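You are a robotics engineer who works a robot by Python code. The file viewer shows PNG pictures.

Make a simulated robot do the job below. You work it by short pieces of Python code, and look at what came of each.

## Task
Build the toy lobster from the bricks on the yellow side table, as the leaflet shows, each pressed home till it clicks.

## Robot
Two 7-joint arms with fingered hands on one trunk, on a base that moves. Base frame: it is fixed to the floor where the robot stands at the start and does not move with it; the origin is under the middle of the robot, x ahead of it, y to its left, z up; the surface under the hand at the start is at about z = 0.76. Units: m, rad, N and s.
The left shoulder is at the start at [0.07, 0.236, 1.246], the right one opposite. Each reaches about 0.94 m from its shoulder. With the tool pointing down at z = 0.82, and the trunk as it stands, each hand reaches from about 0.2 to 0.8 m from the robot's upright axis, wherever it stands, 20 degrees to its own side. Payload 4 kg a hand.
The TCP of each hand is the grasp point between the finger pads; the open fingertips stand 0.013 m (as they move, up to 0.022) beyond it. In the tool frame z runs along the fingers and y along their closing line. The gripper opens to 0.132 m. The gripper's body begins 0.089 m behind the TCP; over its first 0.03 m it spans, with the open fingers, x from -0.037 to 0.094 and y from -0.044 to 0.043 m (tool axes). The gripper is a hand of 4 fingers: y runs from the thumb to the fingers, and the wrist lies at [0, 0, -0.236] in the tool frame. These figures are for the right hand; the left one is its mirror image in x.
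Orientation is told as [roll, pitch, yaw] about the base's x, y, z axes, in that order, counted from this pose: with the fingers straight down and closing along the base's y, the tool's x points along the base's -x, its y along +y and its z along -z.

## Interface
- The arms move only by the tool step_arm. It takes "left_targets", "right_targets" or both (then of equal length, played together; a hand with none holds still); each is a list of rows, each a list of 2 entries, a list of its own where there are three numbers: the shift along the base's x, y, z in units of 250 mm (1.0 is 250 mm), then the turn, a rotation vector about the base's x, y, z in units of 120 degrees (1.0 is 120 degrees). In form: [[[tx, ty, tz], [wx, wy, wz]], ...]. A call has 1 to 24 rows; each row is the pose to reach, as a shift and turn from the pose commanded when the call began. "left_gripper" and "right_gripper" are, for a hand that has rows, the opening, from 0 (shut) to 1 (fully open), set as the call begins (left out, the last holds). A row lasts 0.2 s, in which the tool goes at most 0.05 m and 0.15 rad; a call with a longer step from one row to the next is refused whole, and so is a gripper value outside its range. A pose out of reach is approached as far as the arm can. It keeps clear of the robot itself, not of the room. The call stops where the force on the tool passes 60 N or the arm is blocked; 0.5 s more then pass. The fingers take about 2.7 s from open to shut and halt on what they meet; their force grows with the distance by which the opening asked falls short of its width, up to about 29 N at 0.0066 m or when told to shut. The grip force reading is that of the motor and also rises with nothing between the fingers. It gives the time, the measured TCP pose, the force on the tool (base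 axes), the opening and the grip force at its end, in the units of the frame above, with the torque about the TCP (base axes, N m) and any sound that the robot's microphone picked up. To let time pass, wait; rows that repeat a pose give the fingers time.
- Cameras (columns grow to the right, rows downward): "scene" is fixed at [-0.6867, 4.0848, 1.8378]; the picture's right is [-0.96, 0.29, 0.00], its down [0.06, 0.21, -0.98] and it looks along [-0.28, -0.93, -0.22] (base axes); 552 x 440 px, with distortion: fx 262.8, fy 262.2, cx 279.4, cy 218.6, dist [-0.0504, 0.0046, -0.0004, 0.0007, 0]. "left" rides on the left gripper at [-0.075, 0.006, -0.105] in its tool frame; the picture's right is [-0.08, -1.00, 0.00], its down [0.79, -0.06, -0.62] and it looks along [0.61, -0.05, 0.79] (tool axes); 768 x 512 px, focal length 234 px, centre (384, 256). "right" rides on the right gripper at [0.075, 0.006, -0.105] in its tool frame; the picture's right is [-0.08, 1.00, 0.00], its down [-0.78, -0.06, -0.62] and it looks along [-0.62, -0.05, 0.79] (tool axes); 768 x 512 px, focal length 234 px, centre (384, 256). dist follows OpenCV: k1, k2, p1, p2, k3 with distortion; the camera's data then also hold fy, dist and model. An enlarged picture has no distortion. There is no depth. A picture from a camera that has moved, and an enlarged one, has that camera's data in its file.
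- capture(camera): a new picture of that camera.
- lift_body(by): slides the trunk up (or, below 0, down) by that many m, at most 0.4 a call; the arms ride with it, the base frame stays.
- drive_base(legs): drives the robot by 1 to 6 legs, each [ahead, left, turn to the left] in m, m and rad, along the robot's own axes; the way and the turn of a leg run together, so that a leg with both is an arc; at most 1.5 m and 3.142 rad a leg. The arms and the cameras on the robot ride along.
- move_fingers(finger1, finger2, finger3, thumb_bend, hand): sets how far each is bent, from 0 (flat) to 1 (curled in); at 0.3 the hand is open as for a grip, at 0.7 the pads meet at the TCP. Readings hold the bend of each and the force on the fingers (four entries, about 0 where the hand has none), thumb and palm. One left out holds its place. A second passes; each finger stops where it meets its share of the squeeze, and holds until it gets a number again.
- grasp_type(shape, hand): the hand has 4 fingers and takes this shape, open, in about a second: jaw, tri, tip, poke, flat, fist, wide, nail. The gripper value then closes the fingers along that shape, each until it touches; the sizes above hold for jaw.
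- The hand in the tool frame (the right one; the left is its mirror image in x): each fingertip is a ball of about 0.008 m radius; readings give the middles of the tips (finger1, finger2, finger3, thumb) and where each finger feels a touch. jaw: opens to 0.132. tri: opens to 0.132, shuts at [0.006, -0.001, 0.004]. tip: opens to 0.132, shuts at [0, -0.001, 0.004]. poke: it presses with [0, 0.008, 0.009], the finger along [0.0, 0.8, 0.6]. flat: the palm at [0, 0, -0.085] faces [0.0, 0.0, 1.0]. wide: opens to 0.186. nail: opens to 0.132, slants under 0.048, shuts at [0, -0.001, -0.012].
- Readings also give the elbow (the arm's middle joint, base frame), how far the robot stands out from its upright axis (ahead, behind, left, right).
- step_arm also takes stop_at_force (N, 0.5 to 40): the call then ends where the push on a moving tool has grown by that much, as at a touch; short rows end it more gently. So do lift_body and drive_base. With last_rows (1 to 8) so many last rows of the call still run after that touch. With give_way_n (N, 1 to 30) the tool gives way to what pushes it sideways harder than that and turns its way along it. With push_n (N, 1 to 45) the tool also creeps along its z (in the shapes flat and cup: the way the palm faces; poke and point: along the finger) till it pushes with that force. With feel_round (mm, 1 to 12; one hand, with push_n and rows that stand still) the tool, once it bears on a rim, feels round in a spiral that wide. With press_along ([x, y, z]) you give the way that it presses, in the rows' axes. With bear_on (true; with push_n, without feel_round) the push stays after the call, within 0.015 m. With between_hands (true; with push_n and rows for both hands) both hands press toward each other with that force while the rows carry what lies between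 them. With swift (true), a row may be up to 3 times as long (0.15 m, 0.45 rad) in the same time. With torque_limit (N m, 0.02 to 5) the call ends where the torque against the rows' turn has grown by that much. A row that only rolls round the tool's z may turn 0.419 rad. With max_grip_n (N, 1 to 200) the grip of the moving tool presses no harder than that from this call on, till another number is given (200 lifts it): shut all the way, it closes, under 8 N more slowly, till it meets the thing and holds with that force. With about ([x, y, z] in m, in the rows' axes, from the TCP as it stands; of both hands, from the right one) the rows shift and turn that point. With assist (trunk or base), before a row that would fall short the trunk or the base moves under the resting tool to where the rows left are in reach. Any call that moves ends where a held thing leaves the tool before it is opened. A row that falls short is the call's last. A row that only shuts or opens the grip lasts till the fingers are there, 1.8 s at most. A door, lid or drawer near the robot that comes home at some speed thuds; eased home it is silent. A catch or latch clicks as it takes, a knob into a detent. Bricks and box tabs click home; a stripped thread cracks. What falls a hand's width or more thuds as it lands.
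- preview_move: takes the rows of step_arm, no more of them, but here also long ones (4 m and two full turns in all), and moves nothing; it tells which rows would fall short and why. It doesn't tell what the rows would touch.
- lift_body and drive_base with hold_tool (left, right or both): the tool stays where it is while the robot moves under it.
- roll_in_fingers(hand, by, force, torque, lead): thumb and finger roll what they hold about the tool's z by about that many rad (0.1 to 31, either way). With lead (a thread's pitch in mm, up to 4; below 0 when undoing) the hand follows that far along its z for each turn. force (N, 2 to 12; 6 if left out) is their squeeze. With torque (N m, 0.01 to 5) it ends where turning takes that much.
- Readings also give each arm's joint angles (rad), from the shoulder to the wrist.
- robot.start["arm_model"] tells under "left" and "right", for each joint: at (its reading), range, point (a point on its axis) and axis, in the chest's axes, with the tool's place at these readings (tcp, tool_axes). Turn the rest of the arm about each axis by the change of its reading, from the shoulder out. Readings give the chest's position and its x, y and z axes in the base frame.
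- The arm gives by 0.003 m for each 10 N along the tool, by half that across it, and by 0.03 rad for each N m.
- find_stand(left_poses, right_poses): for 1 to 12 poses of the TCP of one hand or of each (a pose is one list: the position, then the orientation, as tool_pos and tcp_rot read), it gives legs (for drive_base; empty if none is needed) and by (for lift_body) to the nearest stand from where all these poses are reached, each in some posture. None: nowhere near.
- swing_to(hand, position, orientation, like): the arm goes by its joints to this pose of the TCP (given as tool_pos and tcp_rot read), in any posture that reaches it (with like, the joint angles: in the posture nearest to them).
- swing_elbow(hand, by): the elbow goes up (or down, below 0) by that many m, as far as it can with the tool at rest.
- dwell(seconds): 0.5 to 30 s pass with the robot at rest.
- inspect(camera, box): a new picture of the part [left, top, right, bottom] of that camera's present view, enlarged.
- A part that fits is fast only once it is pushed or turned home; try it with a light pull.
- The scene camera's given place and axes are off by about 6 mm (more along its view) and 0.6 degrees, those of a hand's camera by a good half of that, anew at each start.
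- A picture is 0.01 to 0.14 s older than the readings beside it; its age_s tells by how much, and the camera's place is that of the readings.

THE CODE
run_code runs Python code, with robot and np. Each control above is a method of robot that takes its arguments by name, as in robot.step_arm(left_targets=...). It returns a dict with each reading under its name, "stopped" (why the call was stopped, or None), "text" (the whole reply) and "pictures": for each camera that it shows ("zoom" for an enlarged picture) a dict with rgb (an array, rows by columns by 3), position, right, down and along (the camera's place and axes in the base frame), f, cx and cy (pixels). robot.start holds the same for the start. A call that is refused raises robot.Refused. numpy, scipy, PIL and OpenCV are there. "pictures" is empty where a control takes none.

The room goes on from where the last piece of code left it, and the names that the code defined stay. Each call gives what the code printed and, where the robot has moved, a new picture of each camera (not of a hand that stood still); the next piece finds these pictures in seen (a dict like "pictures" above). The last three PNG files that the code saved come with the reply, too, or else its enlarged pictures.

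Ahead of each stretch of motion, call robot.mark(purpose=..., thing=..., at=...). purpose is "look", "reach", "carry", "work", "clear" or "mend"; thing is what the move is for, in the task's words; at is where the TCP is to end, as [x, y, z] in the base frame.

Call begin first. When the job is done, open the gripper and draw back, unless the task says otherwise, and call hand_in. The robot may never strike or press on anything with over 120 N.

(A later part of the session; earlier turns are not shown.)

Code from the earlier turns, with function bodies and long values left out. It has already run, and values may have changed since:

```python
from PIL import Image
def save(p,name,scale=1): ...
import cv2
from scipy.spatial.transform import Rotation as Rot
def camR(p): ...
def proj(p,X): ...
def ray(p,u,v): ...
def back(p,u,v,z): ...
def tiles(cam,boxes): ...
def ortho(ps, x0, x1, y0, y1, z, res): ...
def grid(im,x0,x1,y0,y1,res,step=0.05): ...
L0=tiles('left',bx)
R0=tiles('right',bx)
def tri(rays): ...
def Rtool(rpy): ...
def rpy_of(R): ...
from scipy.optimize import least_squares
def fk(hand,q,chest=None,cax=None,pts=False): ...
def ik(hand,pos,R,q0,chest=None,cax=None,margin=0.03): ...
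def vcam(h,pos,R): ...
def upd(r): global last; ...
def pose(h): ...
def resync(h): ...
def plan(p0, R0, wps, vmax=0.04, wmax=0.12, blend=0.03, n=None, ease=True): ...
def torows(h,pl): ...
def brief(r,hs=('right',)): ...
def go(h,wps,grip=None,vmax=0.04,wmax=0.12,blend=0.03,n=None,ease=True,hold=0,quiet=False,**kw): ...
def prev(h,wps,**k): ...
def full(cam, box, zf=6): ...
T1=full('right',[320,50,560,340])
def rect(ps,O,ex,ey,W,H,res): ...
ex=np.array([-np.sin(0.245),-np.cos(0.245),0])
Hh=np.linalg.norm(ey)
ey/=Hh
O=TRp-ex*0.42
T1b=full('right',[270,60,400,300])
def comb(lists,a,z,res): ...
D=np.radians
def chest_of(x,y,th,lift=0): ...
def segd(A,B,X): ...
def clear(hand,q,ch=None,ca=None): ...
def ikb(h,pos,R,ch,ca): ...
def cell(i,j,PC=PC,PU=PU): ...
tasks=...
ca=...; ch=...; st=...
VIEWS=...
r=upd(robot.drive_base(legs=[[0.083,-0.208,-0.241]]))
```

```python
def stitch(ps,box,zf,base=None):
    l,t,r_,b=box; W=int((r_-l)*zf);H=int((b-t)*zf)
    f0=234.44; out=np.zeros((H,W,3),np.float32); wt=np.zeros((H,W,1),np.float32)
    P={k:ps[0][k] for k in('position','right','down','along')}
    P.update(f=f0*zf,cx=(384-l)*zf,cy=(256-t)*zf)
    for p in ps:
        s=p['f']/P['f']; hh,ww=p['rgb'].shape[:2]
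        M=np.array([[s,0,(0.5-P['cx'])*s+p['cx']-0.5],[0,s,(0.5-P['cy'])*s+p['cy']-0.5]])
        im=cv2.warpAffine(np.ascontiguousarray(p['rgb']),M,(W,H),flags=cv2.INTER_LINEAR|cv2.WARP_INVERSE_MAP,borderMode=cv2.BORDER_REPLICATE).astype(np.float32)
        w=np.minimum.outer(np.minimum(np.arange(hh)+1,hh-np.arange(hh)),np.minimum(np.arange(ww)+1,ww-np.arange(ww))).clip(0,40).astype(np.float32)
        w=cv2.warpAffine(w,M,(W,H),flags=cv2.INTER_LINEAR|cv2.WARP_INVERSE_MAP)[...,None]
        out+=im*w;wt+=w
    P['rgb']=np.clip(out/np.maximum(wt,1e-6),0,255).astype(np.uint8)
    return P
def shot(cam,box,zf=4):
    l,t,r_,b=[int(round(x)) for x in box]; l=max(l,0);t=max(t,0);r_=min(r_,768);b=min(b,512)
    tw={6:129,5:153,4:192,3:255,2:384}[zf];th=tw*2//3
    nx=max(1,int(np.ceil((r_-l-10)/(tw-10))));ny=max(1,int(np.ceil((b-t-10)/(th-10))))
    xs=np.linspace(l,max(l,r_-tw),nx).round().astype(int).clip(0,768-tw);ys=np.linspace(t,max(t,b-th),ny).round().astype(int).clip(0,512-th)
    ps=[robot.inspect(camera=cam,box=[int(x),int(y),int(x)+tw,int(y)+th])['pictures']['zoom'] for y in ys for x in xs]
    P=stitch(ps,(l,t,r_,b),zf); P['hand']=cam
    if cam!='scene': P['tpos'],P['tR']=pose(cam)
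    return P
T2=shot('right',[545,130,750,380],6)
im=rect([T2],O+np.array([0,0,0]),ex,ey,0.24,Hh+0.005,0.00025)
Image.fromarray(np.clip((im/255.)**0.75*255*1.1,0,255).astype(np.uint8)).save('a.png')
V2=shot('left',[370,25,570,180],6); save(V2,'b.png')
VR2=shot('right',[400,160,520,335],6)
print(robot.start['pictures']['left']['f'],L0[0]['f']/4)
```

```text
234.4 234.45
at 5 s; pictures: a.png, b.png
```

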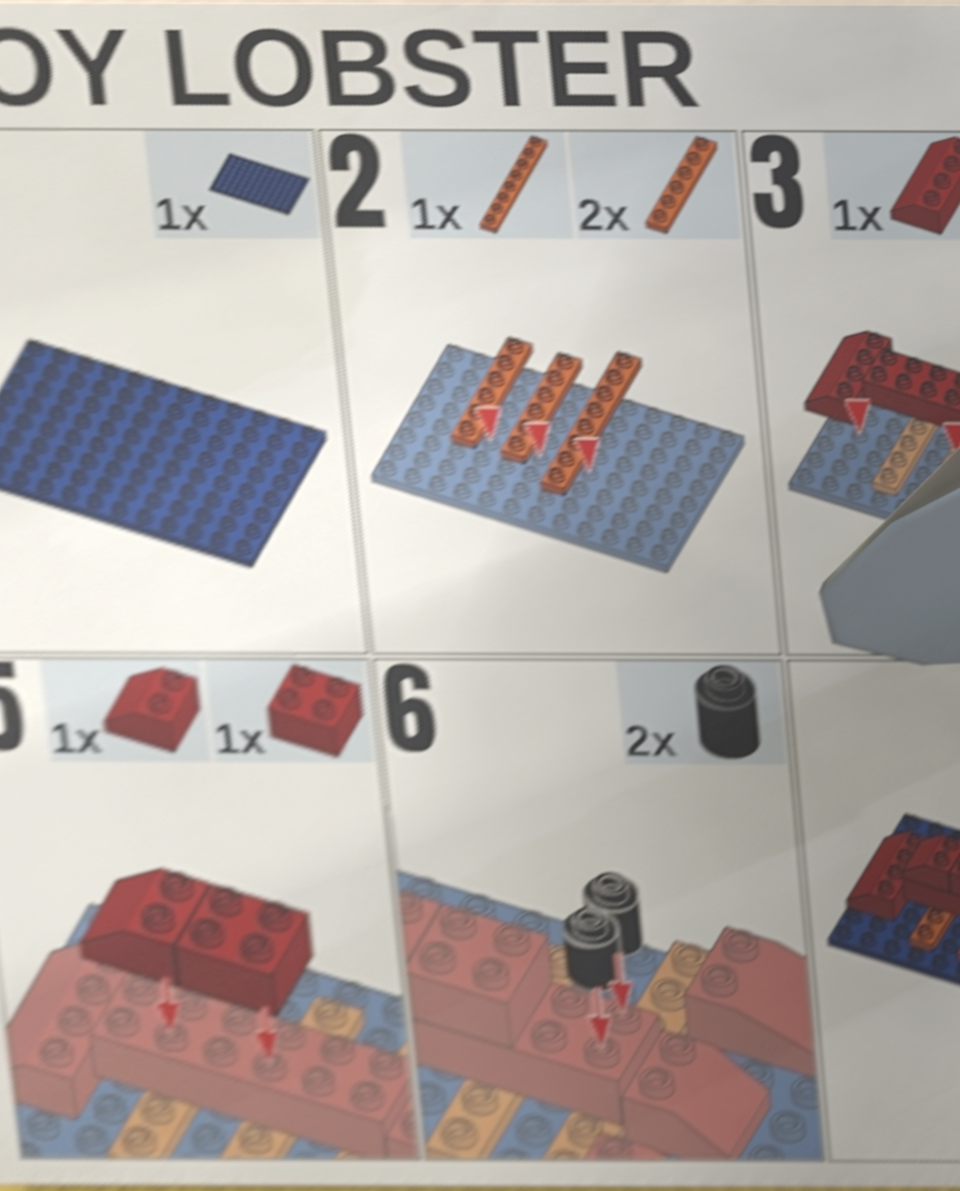

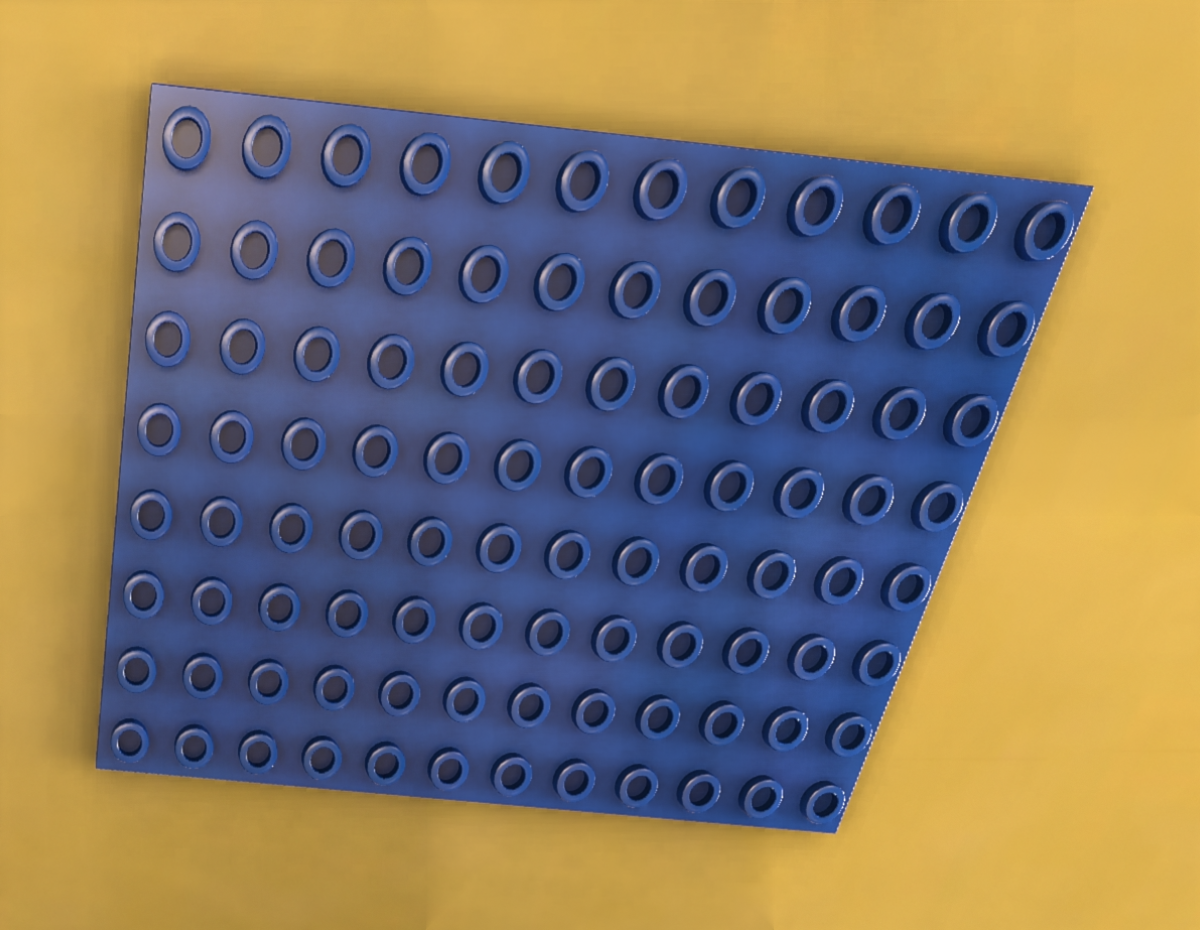

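```python
from scipy.spatial import ConvexHull
from scipy.ndimage import map_coordinates, gaussian_filter
PIT=0.016;GAP=0.0002;HB=0.0192;HP=0.0064;HS=0.0034;RS=0.0048;RI=0.0030;LIP=0.0034
class Part:
    def __init__(s,nx,ny,h,kind='box'):
        s.nx,s.ny,s.h,s.kind=nx,ny,h,kind; s.build()
    def build(s):
        nx,ny,h=s.nx,s.ny,s.h
        a=nx*PIT/2-GAP;b=ny*PIT/2-GAP
        if s.kind=='slope':
            prof=[(-a,0),(a,0),(a,LIP),(-nx*PIT/2+PIT,h),(-a,h)]; cols=[0]
        else: prof=[(-a,0),(a,0),(a,h),(-a,h)];cols=range(nx)
        s.studs=np.array([((i-(nx-1)/2)*PIT,(j-(ny-1)/2)*PIT) for i in cols for j in range(ny)])
        s.edges=[];n=len(prof);N=[]
        for k in range(n):
            (x0,z0),(x1,z1)=prof[k],prof[(k+1)%n];v=np.array([z1-z0,0,-(x1-x0)]);N.append(v/np.linalg.norm(v))
        s.planes=[(N[k],N[k]@np.array([prof[k][0],0,prof[k][1]])) for k in range(n)]+[(np.array([0,1.,0]),b),(np.array([0,-1.,0]),b)]
        for k in range(n):
            (x0,z0),(x1,z1)=prof[k],prof[(k+1)%n]
            for sg in(1,-1): s.edges.append((np.array([x0,sg*b,z0]),np.array([x1,sg*b,z1]),N[k],np.array([0,sg,0.])))
            s.edges.append((np.array([x0,-b,z0]),np.array([x0,b,z0]),N[k],N[k-1]))
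        s.verts=np.array([(x,sg*b,z) for x,z in prof for sg in(1,-1)])
        if s.kind=='round':
            s.edges=[];s.rad=a
            s.planes=[(np.array([np.cos(t),np.sin(t),0]),a) for t in np.arange(16)*np.pi/8]+[(np.array([0,0,1.]),h),(np.array([0,0,-1.]),0)]
    def hit(s,c,X,studs=True,eps=0.0004):
        # is the way from X to the camera c (part frame) blocked by this part
        d=c-X;L=np.linalg.norm(d,axis=1);d=d/L[:,None]
        t0=np.zeros(len(X));t1=L.copy()
        for n,o in s.planes:
            dn=d@n;num=(o-eps)-X@n
            with np.errstate(divide='ignore',invalid='ignore'): t=num/dn
            t1=np.where(dn>0,np.minimum(t1,t),t1);t0=np.where(dn<0,np.maximum(t0,t),t0)
        H=t1>t0
        if studs:
            for f in(0.1,0.4,0.7,1.0):
                t=(s.h+HS*f-X[:,2])/d[:,2];Y=X[:,:2]+d[:,:2]*t[:,None]
                dd=np.linalg.norm(Y[:,None]-s.studs[None],axis=2).min(1)
                H|=(t>0.0003)&(dd<RS+0.0004)
        return H
    def samples(s,c,step=0.0015,nst=16):
        X=[];T=[];K=[]
        for A,B,n1,n2 in s.edges:
            v=c-(A+B)/2;v/=np.linalg.norm(v);f1=n1@v;f2=n2@v
            if max(f1,f2)<=0.0: continue
            if 0<min(f1,f2)<0.06 : continue
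            L=np.linalg.norm(B-A);m=max(2,int((L-0.0016)/step))
            for t in np.linspace(0.0008/L,1-0.0008/L,m): X.append(A+t*(B-A));T.append((B-A)/L);K.append(0 if min(f1,f2)<=0 else 1)
        if s.kind=='round':
            az=np.arctan2(c[1],c[0]);dh=np.hypot(c[0],c[1]);al=np.arccos(min(1,s.rad/dh))
            for t in np.arange(36)*np.pi/18:
                e=np.array([np.cos(az+t),np.sin(az+t),0]);tg=np.array([-e[1],e[0],0]);front=np.cos(t)>np.cos(al)
                X.append(e*s.rad+[0,0,s.h]);T.append(tg);K.append(1 if front else 0)
                if front: X.append(e*s.rad);T.append(tg);K.append(0)
            for sg in(1,-1):
                for z in np.linspace(0.001,s.h-0.001,12): X.append(np.array([s.rad*np.cos(az+sg*al),s.rad*np.sin(az+sg*al),z]));T.append(np.array([0,0,1.]));K.append(0)
        X=np.array(X);T=np.array(T);K=np.array(K)
        ok=~s.hit(c,X);X,T,K=X[ok],T[ok],K[ok]
        t=(np.arange(nst)+.5)*2*np.pi/nst;e=np.c_[np.cos(t),np.sin(t),0*t];tg=np.c_[-np.sin(t),np.cos(t),0*t]
        C=np.c_[s.studs,np.full(len(s.studs),s.h+HS)]
        for r,k in((RS,2),(RI,3)):
            X=np.r_[X,(C[:,None]+r*e[None]).reshape(-1,3)];T=np.r_[T,np.tile(tg,(len(C),1))];K=np.r_[K,np.full(len(C)*nst,k)]
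        return X,T,K
PARTS=dict(plate=Part(12,8,HP),O8=Part(8,1,HP),O6=Part(6,1,HP),B26=Part(6,2,HB),B22=Part(2,2,HB),S24=Part(2,4,HB,'slope'),S22=Part(2,2,HB,'slope'),S23=Part(3,2,HB,'slope'),eye=Part(1,1,HB,'round'))
def Rz(a): return Rot.from_euler('z',a).as_matrix()
def prep(P):
    if 'lin' not in P:
        P['lin']=np.stack([gaussian_filter(P['rgb'][...,k].astype(np.float32),0.8) for k in range(3)])
    return P['lin']
def measure(P,uv,nrm,rad):
    I=prep(P);s=np.arange(-rad-1.5,rad+1.6,0.5);tg=np.c_[-nrm[:,1],nrm[:,0]];prof=0
    for o in(-1.5,0,1.5):
        q=uv[:,None]+nrm[:,None]*s[None,:,None]+o*tg[:,None]-0.5
        prof=prof+np.stack([map_coordinates(I[k],[q[...,1],q[...,0]],order=1,mode='nearest') for k in range(3)],-1)/3
    g=np.linalg.norm(prof[:,2:]-prof[:,:-2],axis=2);ss=s[1:-1]
    pk=(g[:,1:-1]>=g[:,2:])&(g[:,1:-1]>g[:,:-2])
    sc=np.where(pk,np.sqrt(g[:,1:-1])*np.exp(-0.5*(ss[1:-1]/(0.6*rad))**2),0)
    i=sc.argmax(1)+1;r=np.arange(len(uv));a,b,c=g[r,i-1],g[r,i],g[r,i+1]
    off=ss[i]+0.5*np.clip(0.5*(a-c)/np.minimum(a-2*b+c,-1e-6),-1,1)
    return off,np.where(sc.max(1)>0,b,0)
def fingermask(P,grow=4):
    key='fm%d'%grow
    if key not in P:
        I=prep(P);mx=I.max(0);mn=I.min(0)
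        m=((mx-mn)/np.maximum(mx,1)<0.42)&(I[0]>I[2]-12)&(I[0]-I[1]<22)
        m=cv2.morphologyEx(m.astype(np.uint8),cv2.MORPH_OPEN,np.ones((13,13),np.uint8))
        P[key]=cv2.dilate(m,np.ones((2*grow+1,2*grow+1),np.uint8))>0
    return P[key]
def observe(P,part,t,R,rad,occ=(),mask=None,kw=(1,0.7,0.3,0.3),gmin=4):
    cpos=np.array(P['position']);c=R.T@(cpos-t)
    X,T,K=part.samples(c);W=X@R.T+t
    uv=proj(P,W);h,w=P['rgb'].shape[:2]
    ok=(uv[:,0]>rad+3)&(uv[:,0]<w-rad-3)&(uv[:,1]>rad+3)&(uv[:,1]<h-rad-3)&(np.array(kw)[K]>0)
    for po,to,Ro in occ: ok&=~po.hit(Ro.T@(cpos-to),(W-to)@Ro,eps=-0.0004)
    if mask is not None: ok&=~mask[uv[:,1].clip(0,h-1).astype(int),uv[:,0].clip(0,w-1).astype(int)]
    X,T,K,W,uv=X[ok],T[ok],K[ok],W[ok],uv[ok]
    d=proj(P,W+1e-4*T@R.T)-uv;d/=np.linalg.norm(d,axis=1)[:,None];n=np.c_[-d[:,1],d[:,0]]
    off,g=measure(P,uv,n,rad);wt=np.array(kw)[K]*np.clip(g/12,0,1)*(g>gmin)
    return dict(X=X,K=K,n=n,m=uv+n*off[:,None],w=wt,off=off)
def fit(P,part,t,R,rads=(12,8,5,3,3),sig=(1,1,1,1,1,1),occ=(),mask=None,kw=(1,0.7,0.3,0.3),verbose=True,name=''):
    # sig: prior on x y z (m) and turns about x y z (rad) round the starting pose
    t0=np.array(t,float);R0=np.array(R);x=np.zeros(6);sig=np.array(sig,float)
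    def un(x): return t0+x[:3]*1e-3,Rot.from_rotvec(x[3:]*1e-2).as_matrix()@R0
    for rad in rads:
        o=observe(P,part,*un(x),rad,occ,mask,kw)
        for it in range(3):
            def res(x):
                tt,RR=un(x);return ((proj(P,o['X']@RR.T+tt)-o['m'])*o['n']).sum(1)
            r=res(x);J=np.stack([(res(x+1e-3*e)-r)/1e-3 for e in np.eye(6)],1)
            w=o['w']/(1+(r/max(rad*0.3,0.9))**2)
            pr=np.r_[1e-3/sig[:3],1e-2/sig[3:]]**2*9
            Hh_=J.T@(J*w[:,None])+np.diag(pr)
            x=x-np.linalg.solve(Hh_,J.T@(w*r)+pr*x)
    tt,RR=un(x);r=res(x)
    if verbose: print(name,'pos',np.round(tt*1000,2),'rpy deg',np.round(np.degrees(Rot.from_matrix(RR).as_euler('xyz')),2),'n',int((o['w']>0).sum()),'med',[round(float(np.median(np.abs(r[(o['K']==k)&(o['w']>0)]))),2) if ((o['K']==k)&(o['w']>0)).any() else None for k in range(4)],'sd',np.round(3*np.sqrt(np.diag(np.linalg.inv(Hh_)))*[1,1,1,.573,.573,.573],2))
    o['w']=w;fit.last=o
    return tt,RR
def draw(P,items,name=None,crop=None,scale=1,gam=1.0):
    im=np.clip((P['rgb']/255.)**gam*255,0,255).astype(np.uint8)
    if scale!=1: im=cv2.resize(im,None,fx=scale,fy=scale,interpolation=cv2.INTER_CUBIC)
    im=np.ascontiguousarray(im);allu=[]
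    for it in items:
        part,t,R=it[:3];col=it[3] if len(it)>3 else (0,255,0)
        X,T,K=part.samples(R.T@(np.array(P['position'])-t),step=0.001,nst=20);uv=proj(P,X@R.T+t)*scale;allu.append(uv)
        for u,v in uv: 
            if 0<=u<im.shape[1] and 0<=v<im.shape[0]: cv2.circle(im,(int((u-.5)*16),int((v-.5)*16)),12,col,-1,cv2.LINE_AA,4)
    if crop is not None:
        uv=allu[0];l,t_=np.maximum(uv.min(0)-crop,0).astype(int);r_,b=(uv.max(0)+crop).astype(int);im=im[t_:b,l:r_]
    if name: Image.fromarray(im).save(name)
    return im
# start from the four corners
cs=np.array([back(V2,u,v,0.767) for u,v in[(152,84),(1093,186),(836,833),(96,767)]]);print(cs, np.linalg.norm(cs-np.roll(cs,1,0),axis=1))
t0=cs.mean(0)-[0,0,HP];e=cs[0]-cs[1]+cs[3]-cs[2];R0_=Rz(np.arctan2(e[1],e[0]))
tp,Rp_=fit(V2,PARTS['plate'],t0,R0_,rads=(20,12,8,5,3,3),kw=(1,0.7,0,0))
draw(V2,[(PARTS['plate'],tp,Rp_)],'a.png',scale=1.3)
```

```text
[[ 0.63171545 -0.33806342  0.767     ]
 [ 0.58443767 -0.52601464  0.767     ]
 [ 0.45910061 -0.49470296  0.767     ]
 [ 0.5071169  -0.30651249  0.767     ]] [0.12853117 0.19380622 0.129189   0.19421951]
 pos [ 546.24 -415.    765.42] rpy deg [ 0.14  0.08 75.8 ] n 426 med [0.09, None, None, None] sd [0.04 0.07 0.22 0.14 0.24 0.03]
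at 5 s; pictures: a.png
```

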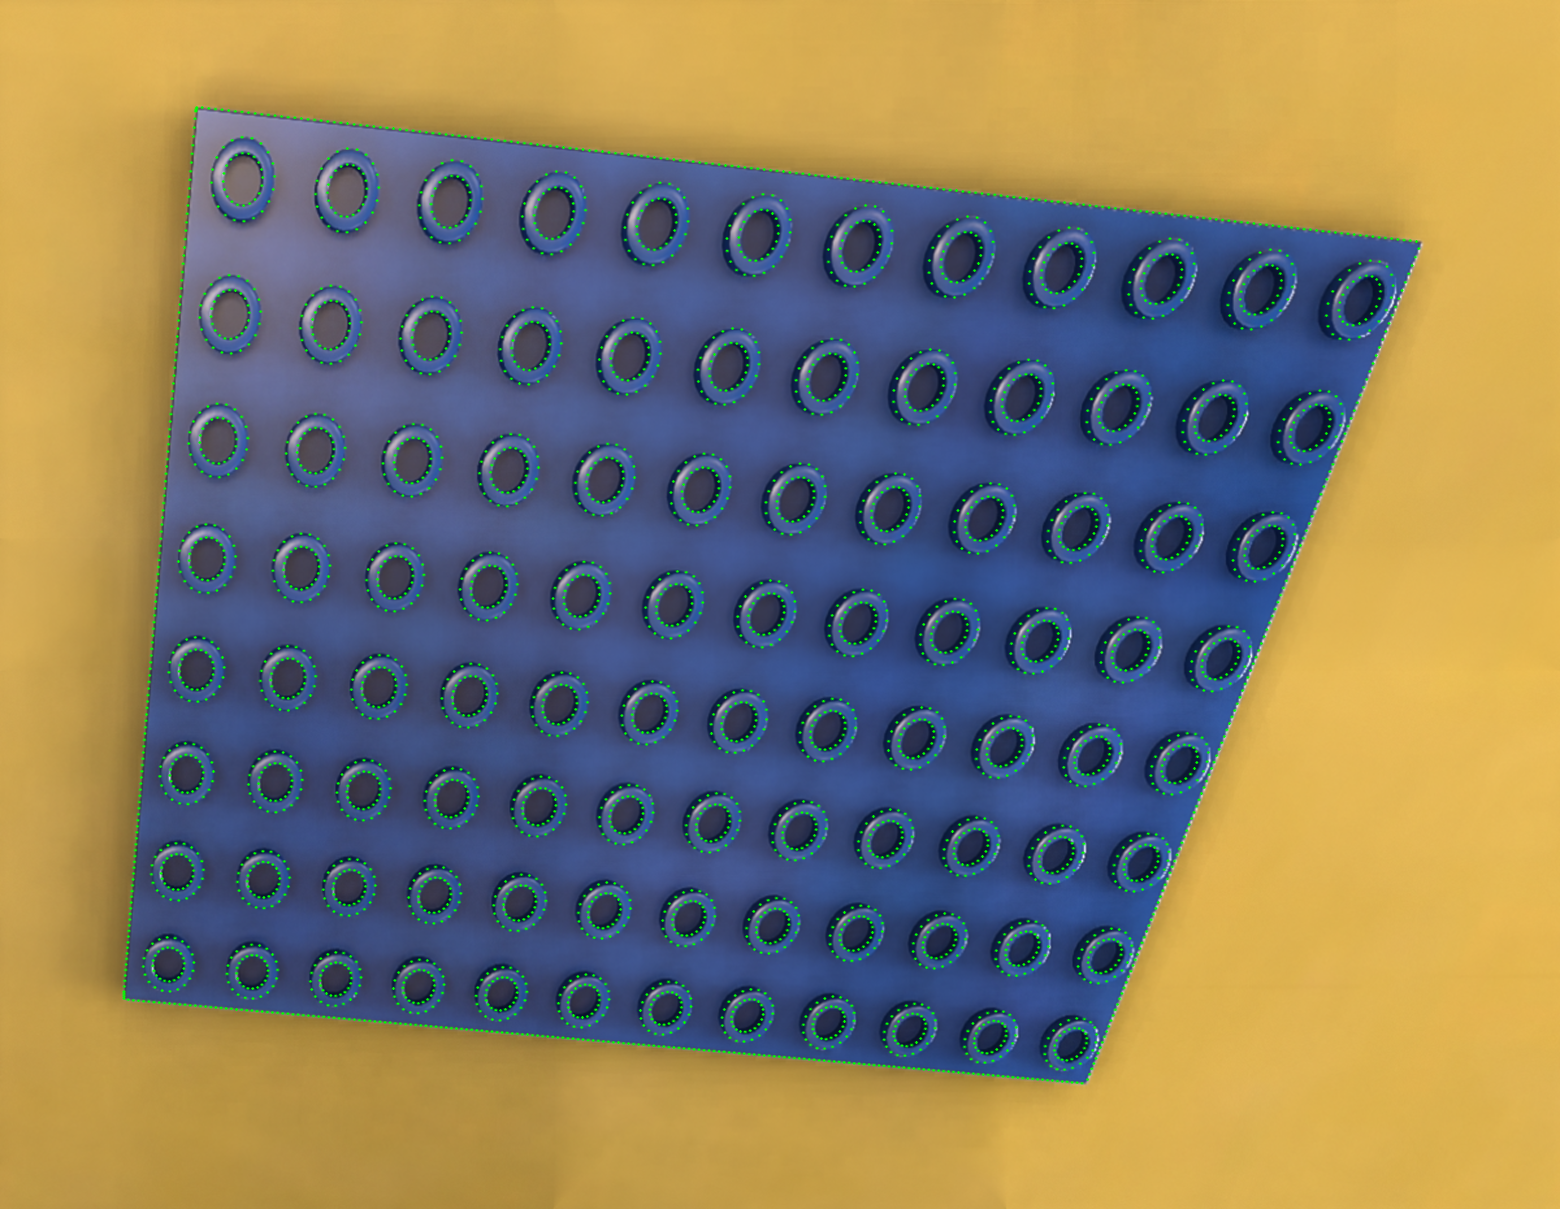

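```python
def mk(ps,box,zf,hand,pos,R):
    P=stitch(ps,box,zf);P['hand']=hand;P['tpos']=np.array(pos);P['tR']=R;return P
VL0=mk(L0,(0,0,768,384),4,'left',VIEWS['left'][0]['pos'],VIEWS['left'][0]['R'])
VR0=mk(R0,(0,0,768,384),4,'right',VIEWS['right'][0]['pos'],VIEWS['right'][0]['R'])
VR1=mk(T1+T1b,(270,50,560,340),6,'right',VIEWS['right'][1]['pos'],VIEWS['right'][1]['R'])
for P in(VL0,V2,VR0,VR1,VR2):
    print(P['hand'],np.round(P['tR'].T@(np.array(P['position'])-P['tpos']),4),np.round((camR(P)@P['tR'])[2],4))
tp,Rp_=fit(V2,PARTS['plate'],tp,Rp_,rads=(3,3));print(np.median(fit.last['off'][fit.last['K']==2]),np.median(fit.last['off'][fit.last['K']==3]))
PF={}
ims=[]
for nm,P,t0 in(('L0',VL0,[0.547,-0.418,0.762]),('R0',VR0,[0.538,-0.405,0.765]),('R2',VR2,[0.535,-0.405,0.765])):
    PF[nm]=fit(P,PARTS['plate'],np.array(t0),Rz(D(75.8)),rads=(30,20,12,8,5,3),kw=(1,0.1,0,0),sig=(1,1,.005,.005,.005,.02),name=nm)
    PF[nm]=fit(P,PARTS['plate'],*PF[nm],rads=(3,3),name=nm)
    draw(P,[(PARTS['plate'],*PF[nm])],'abc'[len(PF)-1]+'.png',crop=30,scale=1.5)
```

```text
left [-0.0731  0.0047 -0.1058] [ 0.6128 -0.0498  0.7887]
left [-0.0724  0.0044 -0.107 ] [ 0.6146 -0.0499  0.7872]
right [ 0.0746  0.0065 -0.106 ] [-0.6144 -0.0483  0.7875]
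right [ 0.0716  0.0065 -0.1061] [-0.6113 -0.0474  0.7899]
right [ 0.0738  0.0052 -0.1063] [-0.6148 -0.0465  0.7873]
 pos [ 546.22 -415.07  765.92] rpy deg [ 2.000e-02 -2.000e-01  7.581e+01] n 3489 med [0.37, None, 1.16, 0.44] sd [0.03 0.05 0.16 0.1  0.15 0.02]
-1.0707737542688847 0.08731315284967422
L0 pos [ 545.81 -417.49  765.19] rpy deg [5.000e-02 2.500e-01 7.566e+01] n 514 med [0.07, 1.89, None, None] sd [0.07 0.41 0.34 0.12 0.16 0.07]
L0 pos [ 545.72 -417.21  765.67] rpy deg [ 0.1   0.14 75.72] n 3165 med [0.45, 1.62, 0.95, 1.48] sd [0.05 0.35 0.29 0.08 0.1  0.05]
R0 pos [ 541.35 -407.15  762.37] rpy deg [7.300e-01 4.000e-02 7.592e+01] n 532 med [0.63, 3.28, None, None] sd [0.18 0.16 0.52 0.26 0.22 0.11]
R0 pos [ 540.53 -406.88  763.37] rpy deg [ 1.05 -0.08 75.95] n 3585 med [0.37, 2.0, 0.66, 0.64] sd [0.15 0.08 0.38 0.24 0.22 0.09]
R2 pos [ 539.88 -405.84  763.25] rpy deg [ 0.3  -0.17 76.15] n 565 med [0.1, 0.72, None, None] sd [0.71 0.51 0.85 0.13 0.18 0.12]
R2 pos [ 538.31 -406.96  765.38] rpy deg [ 5.200e-01 -5.000e-02  7.612e+01] n 3552 med [0.2, 0.94, 0.68, 0.65] sd [0.52 0.39 0.6  0.11 0.13 0.08]
at 5 s; pictures: a.png, b.png, c.png
```

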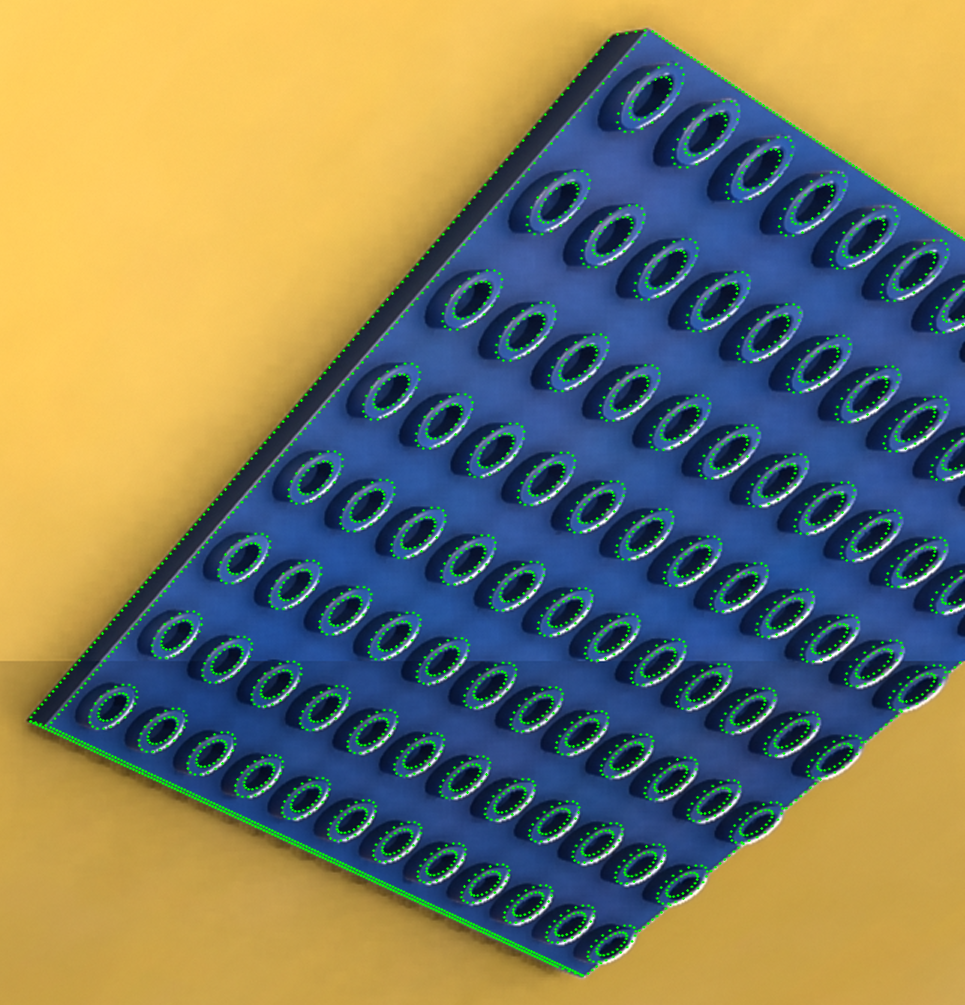

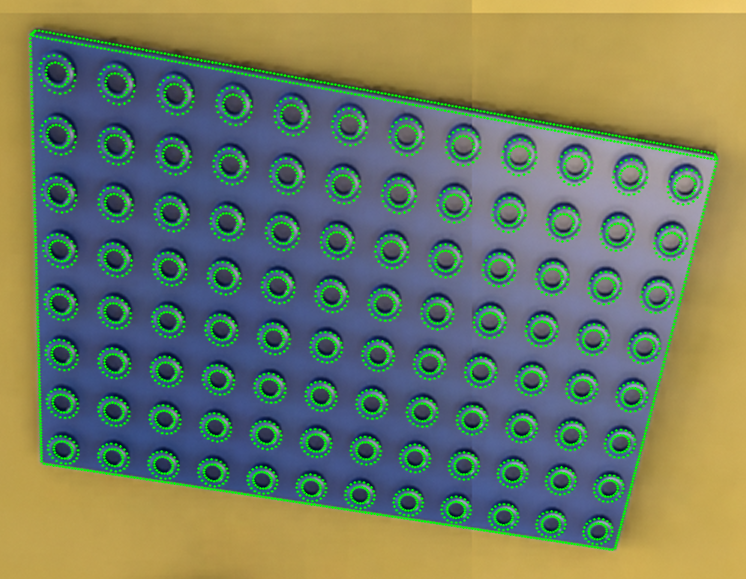

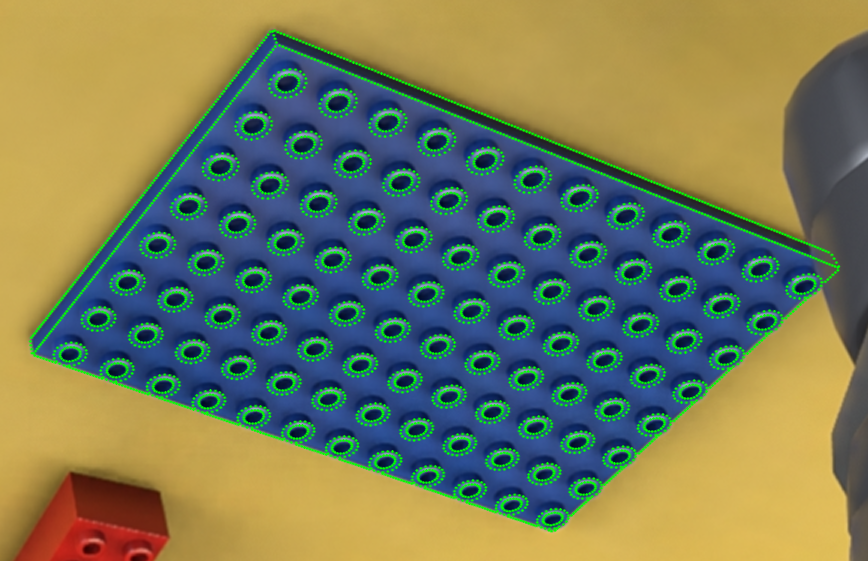

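```python
robot.mark(purpose='reach',thing='orange 1x8 plate',at=[0.698,-0.178,0.77])
w=[((0.698,-0.178,0.84),Rtool((0,0,D(79.5))))]
t=prev('left',w);print(t)
if t.startswith('every row'):
    r=upd(robot.grasp_type(shape='nail',hand='left'));print(r['left_fingertips'],r['left_grip_width'],r['left_bend'])
    r=go('left',w,grip=0.22);print(r['left_fingertips'],r['left_bend'],r['left_elbow'],r['chest position'])
```

```text
every row is in reach
left fingertips at the last pose, as now bent (base frame): [[0.628, -0.14, 0.837], [0.623, -0.163, 0.837], [0.619, -0.186, 0.837], [0.771, -0.19, 0.838]]
[[-0.0227, 0.0998, -0.0096], [0.0002, 0.0736, 0.0051], [0.0228, 0.1009, -0.0098], [-0.0004, -0.0754, 0.0032]] 0.1318 [0.03, 0.3, 0.03, 0.28]
t=10.3 stopped=None
 left pos [0.6963, -0.1763, 0.8405] rot [-0.001, -0.006, 1.387] F [0.5, -0.3, 0.1] M [0.01, -0.02, 0.02] w 0.03 ff 0.0 q [1.656, 0.428, -2.051, 1.306, -1.162, 0.185, -0.613]
[[-0.0233, 0.1026, -0.0123], [-0.0004, 0.0219, -0.0106], [0.0233, 0.1036, -0.0121], [-0.0005, -0.0246, -0.0119]] [0.01, 0.66, 0.01, 0.5] [0.5269, 0.0321, 1.2599] [0.0572, -0.2197, 1.2473]
at 10 s; pictures: scene, left
```

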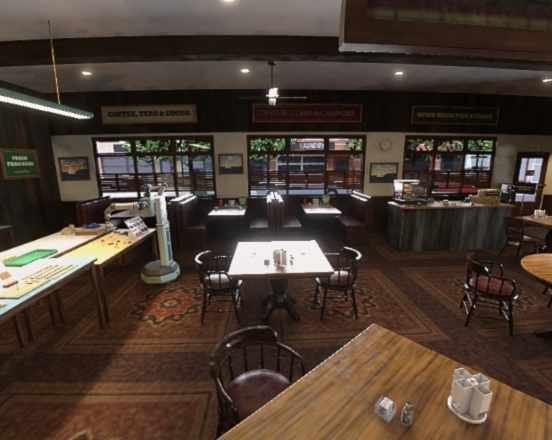

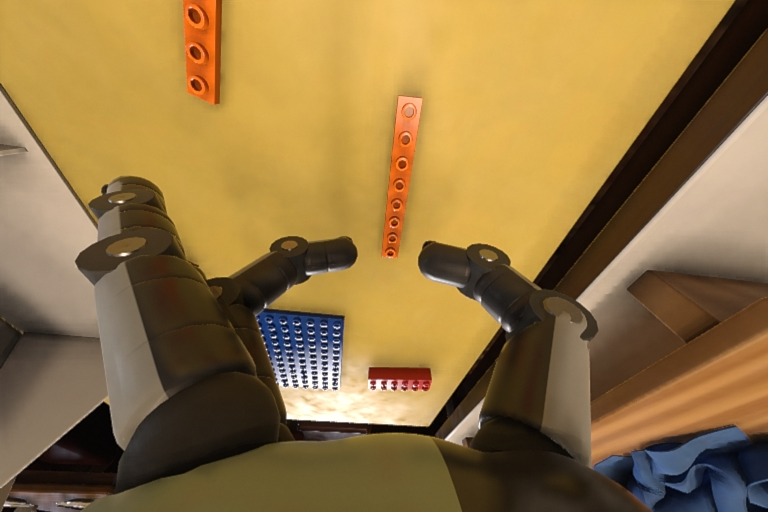

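```python
V3=shot('left',[240,85,540,400],5)
Z=robot.inspect(camera='left',box=[270,205,510,305])['pictures']['zoom']
def crop(P,box,name,scale=1,gam=1.0):
    zf=P['f']/234.44;l=384-P['cx']/zf;t=256-P['cy']/zf
    im=P['rgb'][int((box[1]-t)*zf):int((box[3]-t)*zf),int((box[0]-l)*zf):int((box[2]-l)*zf)]
    im=np.clip((im/255.)**gam*255,0,255).astype(np.uint8)
    Image.fromarray(cv2.resize(im,None,fx=scale,fy=scale,interpolation=cv2.INTER_CUBIC)).save(name)
crop(V3,[260,215,520,310],'a.png',1.2,0.6)
def wide(P,u,v,z):
    zf=P['f']/234.44; return back(P,(u-384)*zf+P['cx'],(v-256)*zf+P['cy'],z)
A=wide(V3,410,97,0.7715);B=wide(V3,390,258,0.7715);print(A,B,np.linalg.norm(A-B))
t0=(A+B)/2-[0,0,HP];e=A-B
o8=fit(V3,PARTS['O8'],t0,Rz(np.arctan2(e[1],e[0])),sig=(1,1,1,.005,.005,1))
draw(V3,[(PARTS['O8'],*o8)],'b.png',crop=60,scale=1.3)
p3=fit(V3,PARTS['plate'],tp,Rp_,rads=(20,12,8,5,3,3),kw=(1,0.3,0,0),mask=fingermask(V3),sig=(1,1,.005,.005,.005,.02))
draw(V3,[(PARTS['plate'],*p3)],'c.png',crop=60,scale=2)
P=V3;print(np.round(P['tR'].T@(np.array(P['position'])-P['tpos']),4),np.round((camR(P)@P['tR'])[2],4))
Sx=robot.inspect(camera='scene',box=[100,205,135,240])['pictures']['zoom']
```

```text
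[ 0.71933466 -0.11692794  0.7715    ] [ 0.69511384 -0.24316565  0.7715    ] 0.1285402953380915
 pos [ 707.36 -180.12  764.27] rpy deg [-1.300e-01  7.000e-02  7.878e+01] n 434 med [0.87, None, 0.95, 1.19] sd [0.05 0.11 0.35 0.22 0.27 0.07]
 pos [ 542.79 -417.22  764.24] rpy deg [-7.00e-02 -2.20e-01  7.55e+01] n 239 med [0.18, 1.57, None, None] sd [0.32 0.95 0.48 0.25 0.18 0.1 ]
[-0.0732  0.0051 -0.1072] [ 0.6157 -0.0457  0.7867]
at 10 s; pictures: a.png, b.png, c.png
```

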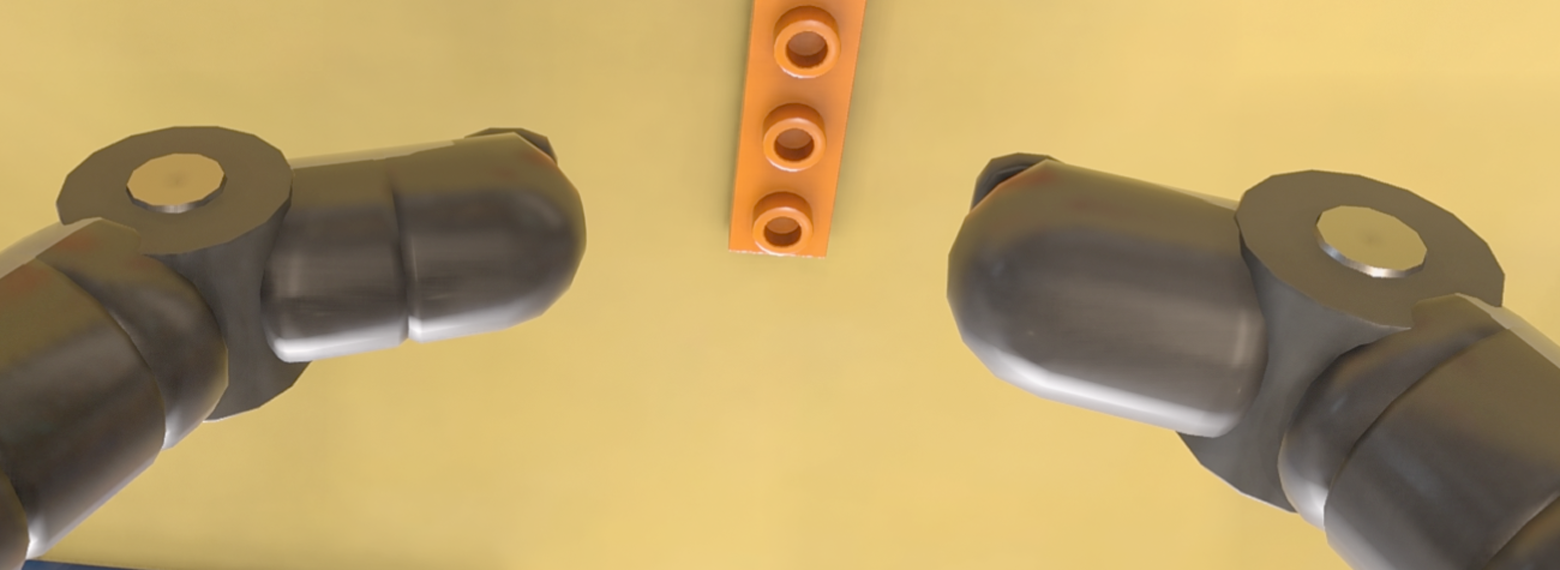

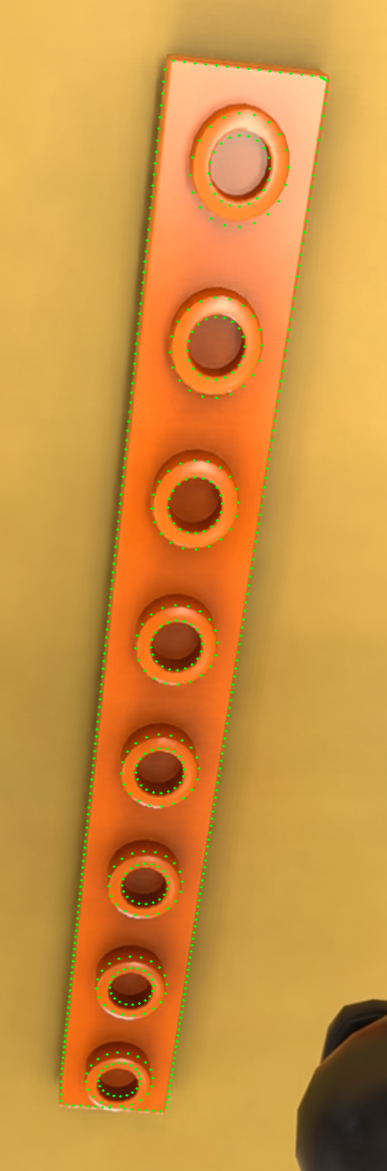

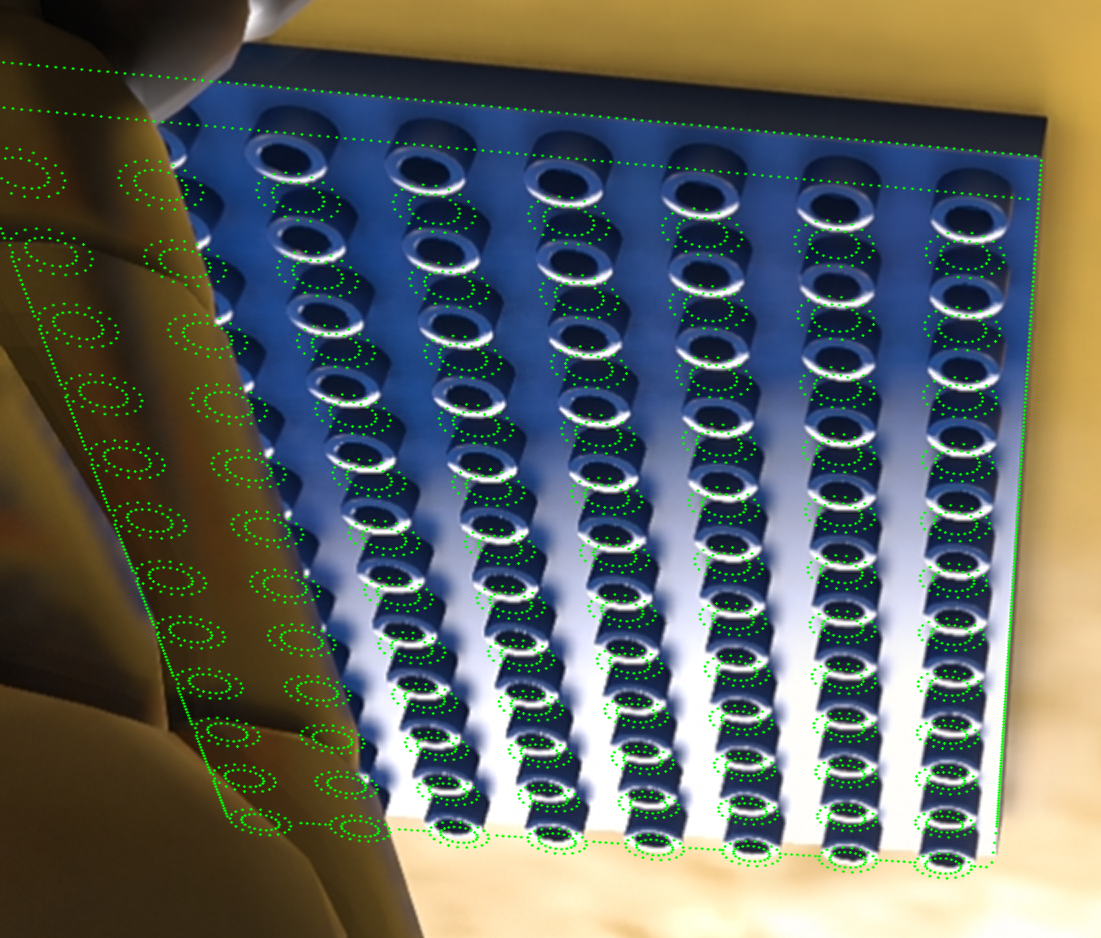

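```python
def score(P,part,t,R,occ=(),mask=None,kw=(1,0.7,0.3,0.5)):
    o=observe(P,part,t,R,2.5,occ,mask,kw); return float((o['w']*np.exp(-0.5*(o['off']/1.0)**2)).sum())
rng=np.random.default_rng(0)
def mfit(P,part,t,R,spread=(.002,.002,.002,0,0,.01),n=12,rads=(10,6,4,3),sig=(1,1,1,.005,.005,1),occ=(),mask=None,kw=(1,0.7,0.3,0.5),name=''):
    res=[]
    for k in range(n):
        d=rng.normal(size=6)*np.array(spread)*(k>0)
        tt,RR=fit(P,part,t+d[:3],Rot.from_rotvec(d[3:]).as_matrix()@R,rads,sig,occ,mask,kw,False)
        res.append((score(P,part,tt,RR,occ,mask,kw),tt,RR))
        if k>=n//2 :
            b=max(res,key=lambda a:a[0]); t=b[1]; R=Rz(Rot.from_matrix(b[2]@R.T).as_rotvec()[2])@R if sig[3]<0.02 else b[2]; spread=np.array(spread)*0.8
    res.sort(key=lambda a:-a[0]);print(name,'scores',[round(a[0]) for a in res[:8]])
    return fit(P,part,res[0][1],res[0][2],(3,2.5),sig,occ,mask,kw,True,name)
def pnp(P,part,pairs,t,R,sig=(1,1,1,.005,.005,1)):
    X=np.array([p[0] for p in pairs],float);U=np.array([p[1] for p in pairs],float)
    f=lambda x:np.r_[(proj(P,X@(Rot.from_rotvec(x[3:]).as_matrix()@R).T+t+x[:3])-U).ravel(),x/np.array(sig)]
    x=least_squares(f,np.zeros(6),x_scale=1e-3).x
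    return t+x[:3],Rot.from_rotvec(x[3:]).as_matrix()@R
p3=mfit(V3,PARTS['plate'],p3[0]+[0,0.004,-0.002],p3[1],mask=fingermask(V3),spread=(.001,.003,.002,0,0,.003),n=16)
for HS in(0.0032,0.0034,0.0036,0.0038,0.004,0.0044):
    out=[]
    for P,ps,pt,m in((VL0,PF['L0'],'plate',None),(V2,(tp,Rp_),'plate',None),(V3,p3,'plate',fingermask(V3)),(V3,o8,'O8',None)):
        f_=fit(P,PARTS[pt],*ps,rads=(6,4,3,2.5),mask=m,sig=(1,1,1,.005,.005,1),verbose=False,kw=(1,0.7,0.3,0.5));out.append(round(score(P,PARTS[pt],*f_,mask=m)))
    print(HS,out)
HS=0.0034
draw(V3,[(PARTS['plate'],*p3)],'c.png',crop=60,scale=2)
```

```text
scores [790, 790, 790, 788, 786, 783, 767, 767]
 pos [ 545.08 -409.46  765.73] rpy deg [-0.16  0.35 75.55] n 2422 med [0.77, 3.19, 0.44, 0.56] sd [0.18 0.39 0.22 0.06 0.08 0.05]
0.0032 [1110, 1256, 792, 182]
0.0034 [1149, 1270, 793, 184]
0.0036 [1173, 1294, 809, 184]
0.0038 [1170, 1322, 836, 187]
0.004 [1173, 1353, 856, 190]
0.0044 [1165, 1407, 866, 202]
at 10 s; pictures: c.png
```

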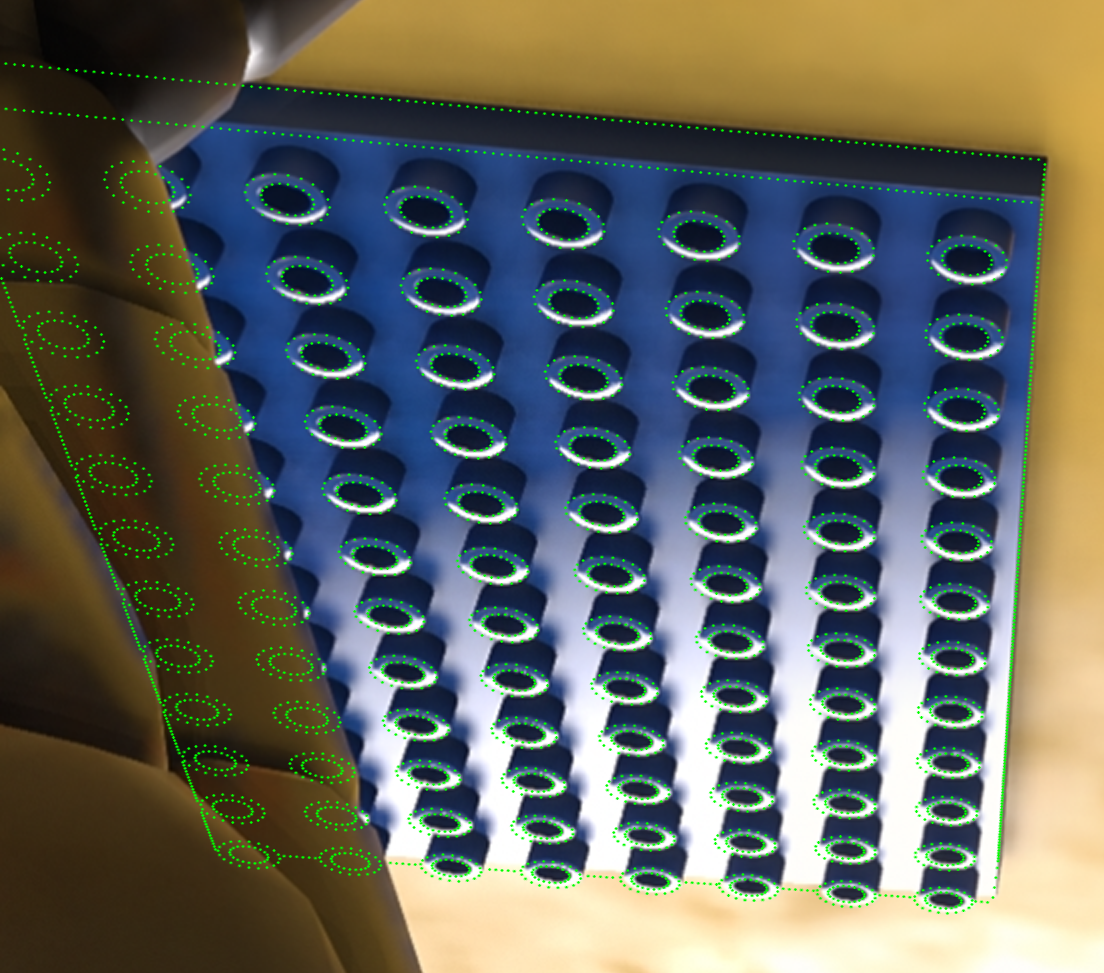

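```python
def rebuild():
    for k,p in PARTS.items():
        p.h=HP if k in('plate','O8','O6') else HB; p.build()
sets=[[VL0,PF['L0'],'plate',None],[V2,(tp,Rp_),'plate',None],[V3,p3,'plate',fingermask(V3)],[V3,o8,'O8',None]]
def tot(store=False):
    rebuild();out=[]
    for s in sets:
        P,ps,pt,m=s
        f_=fit(P,PARTS[pt],*ps,rads=(6,3,2.5),mask=m,sig=(1,1,1,.005,.005,1),verbose=False,kw=(1,0.7,0.3,0.5));out.append(round(score(P,PARTS[pt],*f_,mask=m)))
        if store: s[1]=f_
    return out
HS=0.0045;HP=0.0058;RS=0.0047
sets[3][1]=mfit(V3,(rebuild() or PARTS['O8']),o8[0],o8[1])
for rnd in range(2):
  for nm,vals in(('HP',[.005,.0054,.0056,.0058,.006,.0064]),('HS',[.0042,.0044,.0046,.0048,.005]),('RS',[.0045,.0046,.0047,.0048]),('RI',[.0027,.0028,.0029,.003,.0031]),('GAP',[0,.0001,.0002,.0003])):
    sc=[]
    for v in vals:
        globals()[nm]=v;o=tot();sc.append(sum(o)+3*o[3])
    globals()[nm]=vals[int(np.argmax(sc))];print(nm,globals()[nm],sc,tot(True))
for s in sets: s[1]=fit(s[0],PARTS[s[2]],*s[1],rads=(3,2.5),mask=s[3],kw=(1,0.7,0.3,0.5))
draw(V3,[(PARTS['O8'],*sets[3][1])],'b.png',crop=60,scale=1.3)
draw(V3,[(PARTS['plate'],*sets[2][1])],'c.png',crop=60,scale=2)
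```

```text
scores [213, 213, 213, 213, 212, 190, 185, 182]
 pos [ 707.32 -180.08  764.64] rpy deg [-0.45  0.52 78.74] n 436 med [0.63, None, 0.62, 0.47] sd [0.05 0.11 0.28 0.21 0.26 0.07]
HP 0.0058 [4455, 4480, 4497, 4514, 4507, 4390] [1240, 1490, 884, 225]
HS 0.0046 [4424, 4500, 4538, 4501, 4420] [1228, 1496, 890, 231]
RS 0.0046 [4528, 4596, 4542, 4402] [1235, 1535, 890, 234]
RI 0.003 [4016, 4315, 4554, 4600, 4422] [1235, 1535, 890, 235]
GAP 0.0003 [4214, 4406, 4608, 4649] [1234, 1506, 901, 252]
HP 0.0058 [4573, 4612, 4634, 4653, 4644, 4581] [1234, 1506, 901, 253]
HS 0.0046 [4598, 4649, 4654, 4598, 4502] [1234, 1506, 902, 253]
RS 0.0046 [4571, 4654, 4610, 4461] [1234, 1506, 902, 253]
RI 0.003 [4082, 4393, 4627, 4654, 4455] [1234, 1506, 902, 253]
GAP 0.0003 [4206, 4401, 4604, 4654] [1234, 1506, 902, 253]
 pos [ 545.59 -415.11  767.52] rpy deg [3.000e-02 2.600e-01 7.565e+01] n 3220 med [0.77, 0.13, 0.38, 0.49] sd [0.04 0.32 0.26 0.07 0.07 0.04]
 pos [ 546.29 -414.95  766.31] rpy deg [1.200e-01 7.000e-02 7.579e+01] n 3489 med [0.24, None, 0.37, 0.24] sd [0.03 0.04 0.14 0.08 0.11 0.02]
 pos [ 545.13 -409.48  765.15] rpy deg [-0.18  0.32 75.56] n 2445 med [0.5, 0.31, 0.45, 0.49] sd [0.18 0.38 0.21 0.06 0.08 0.05]
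 pos [ 707.38 -179.94  764.91] rpy deg [-0.98  0.62 78.74] n 438 med [0.36, None, 0.33, 0.31] sd [0.06 0.12 0.31 0.3  0.53 0.06]
at 10 s; pictures: b.png, c.png
```

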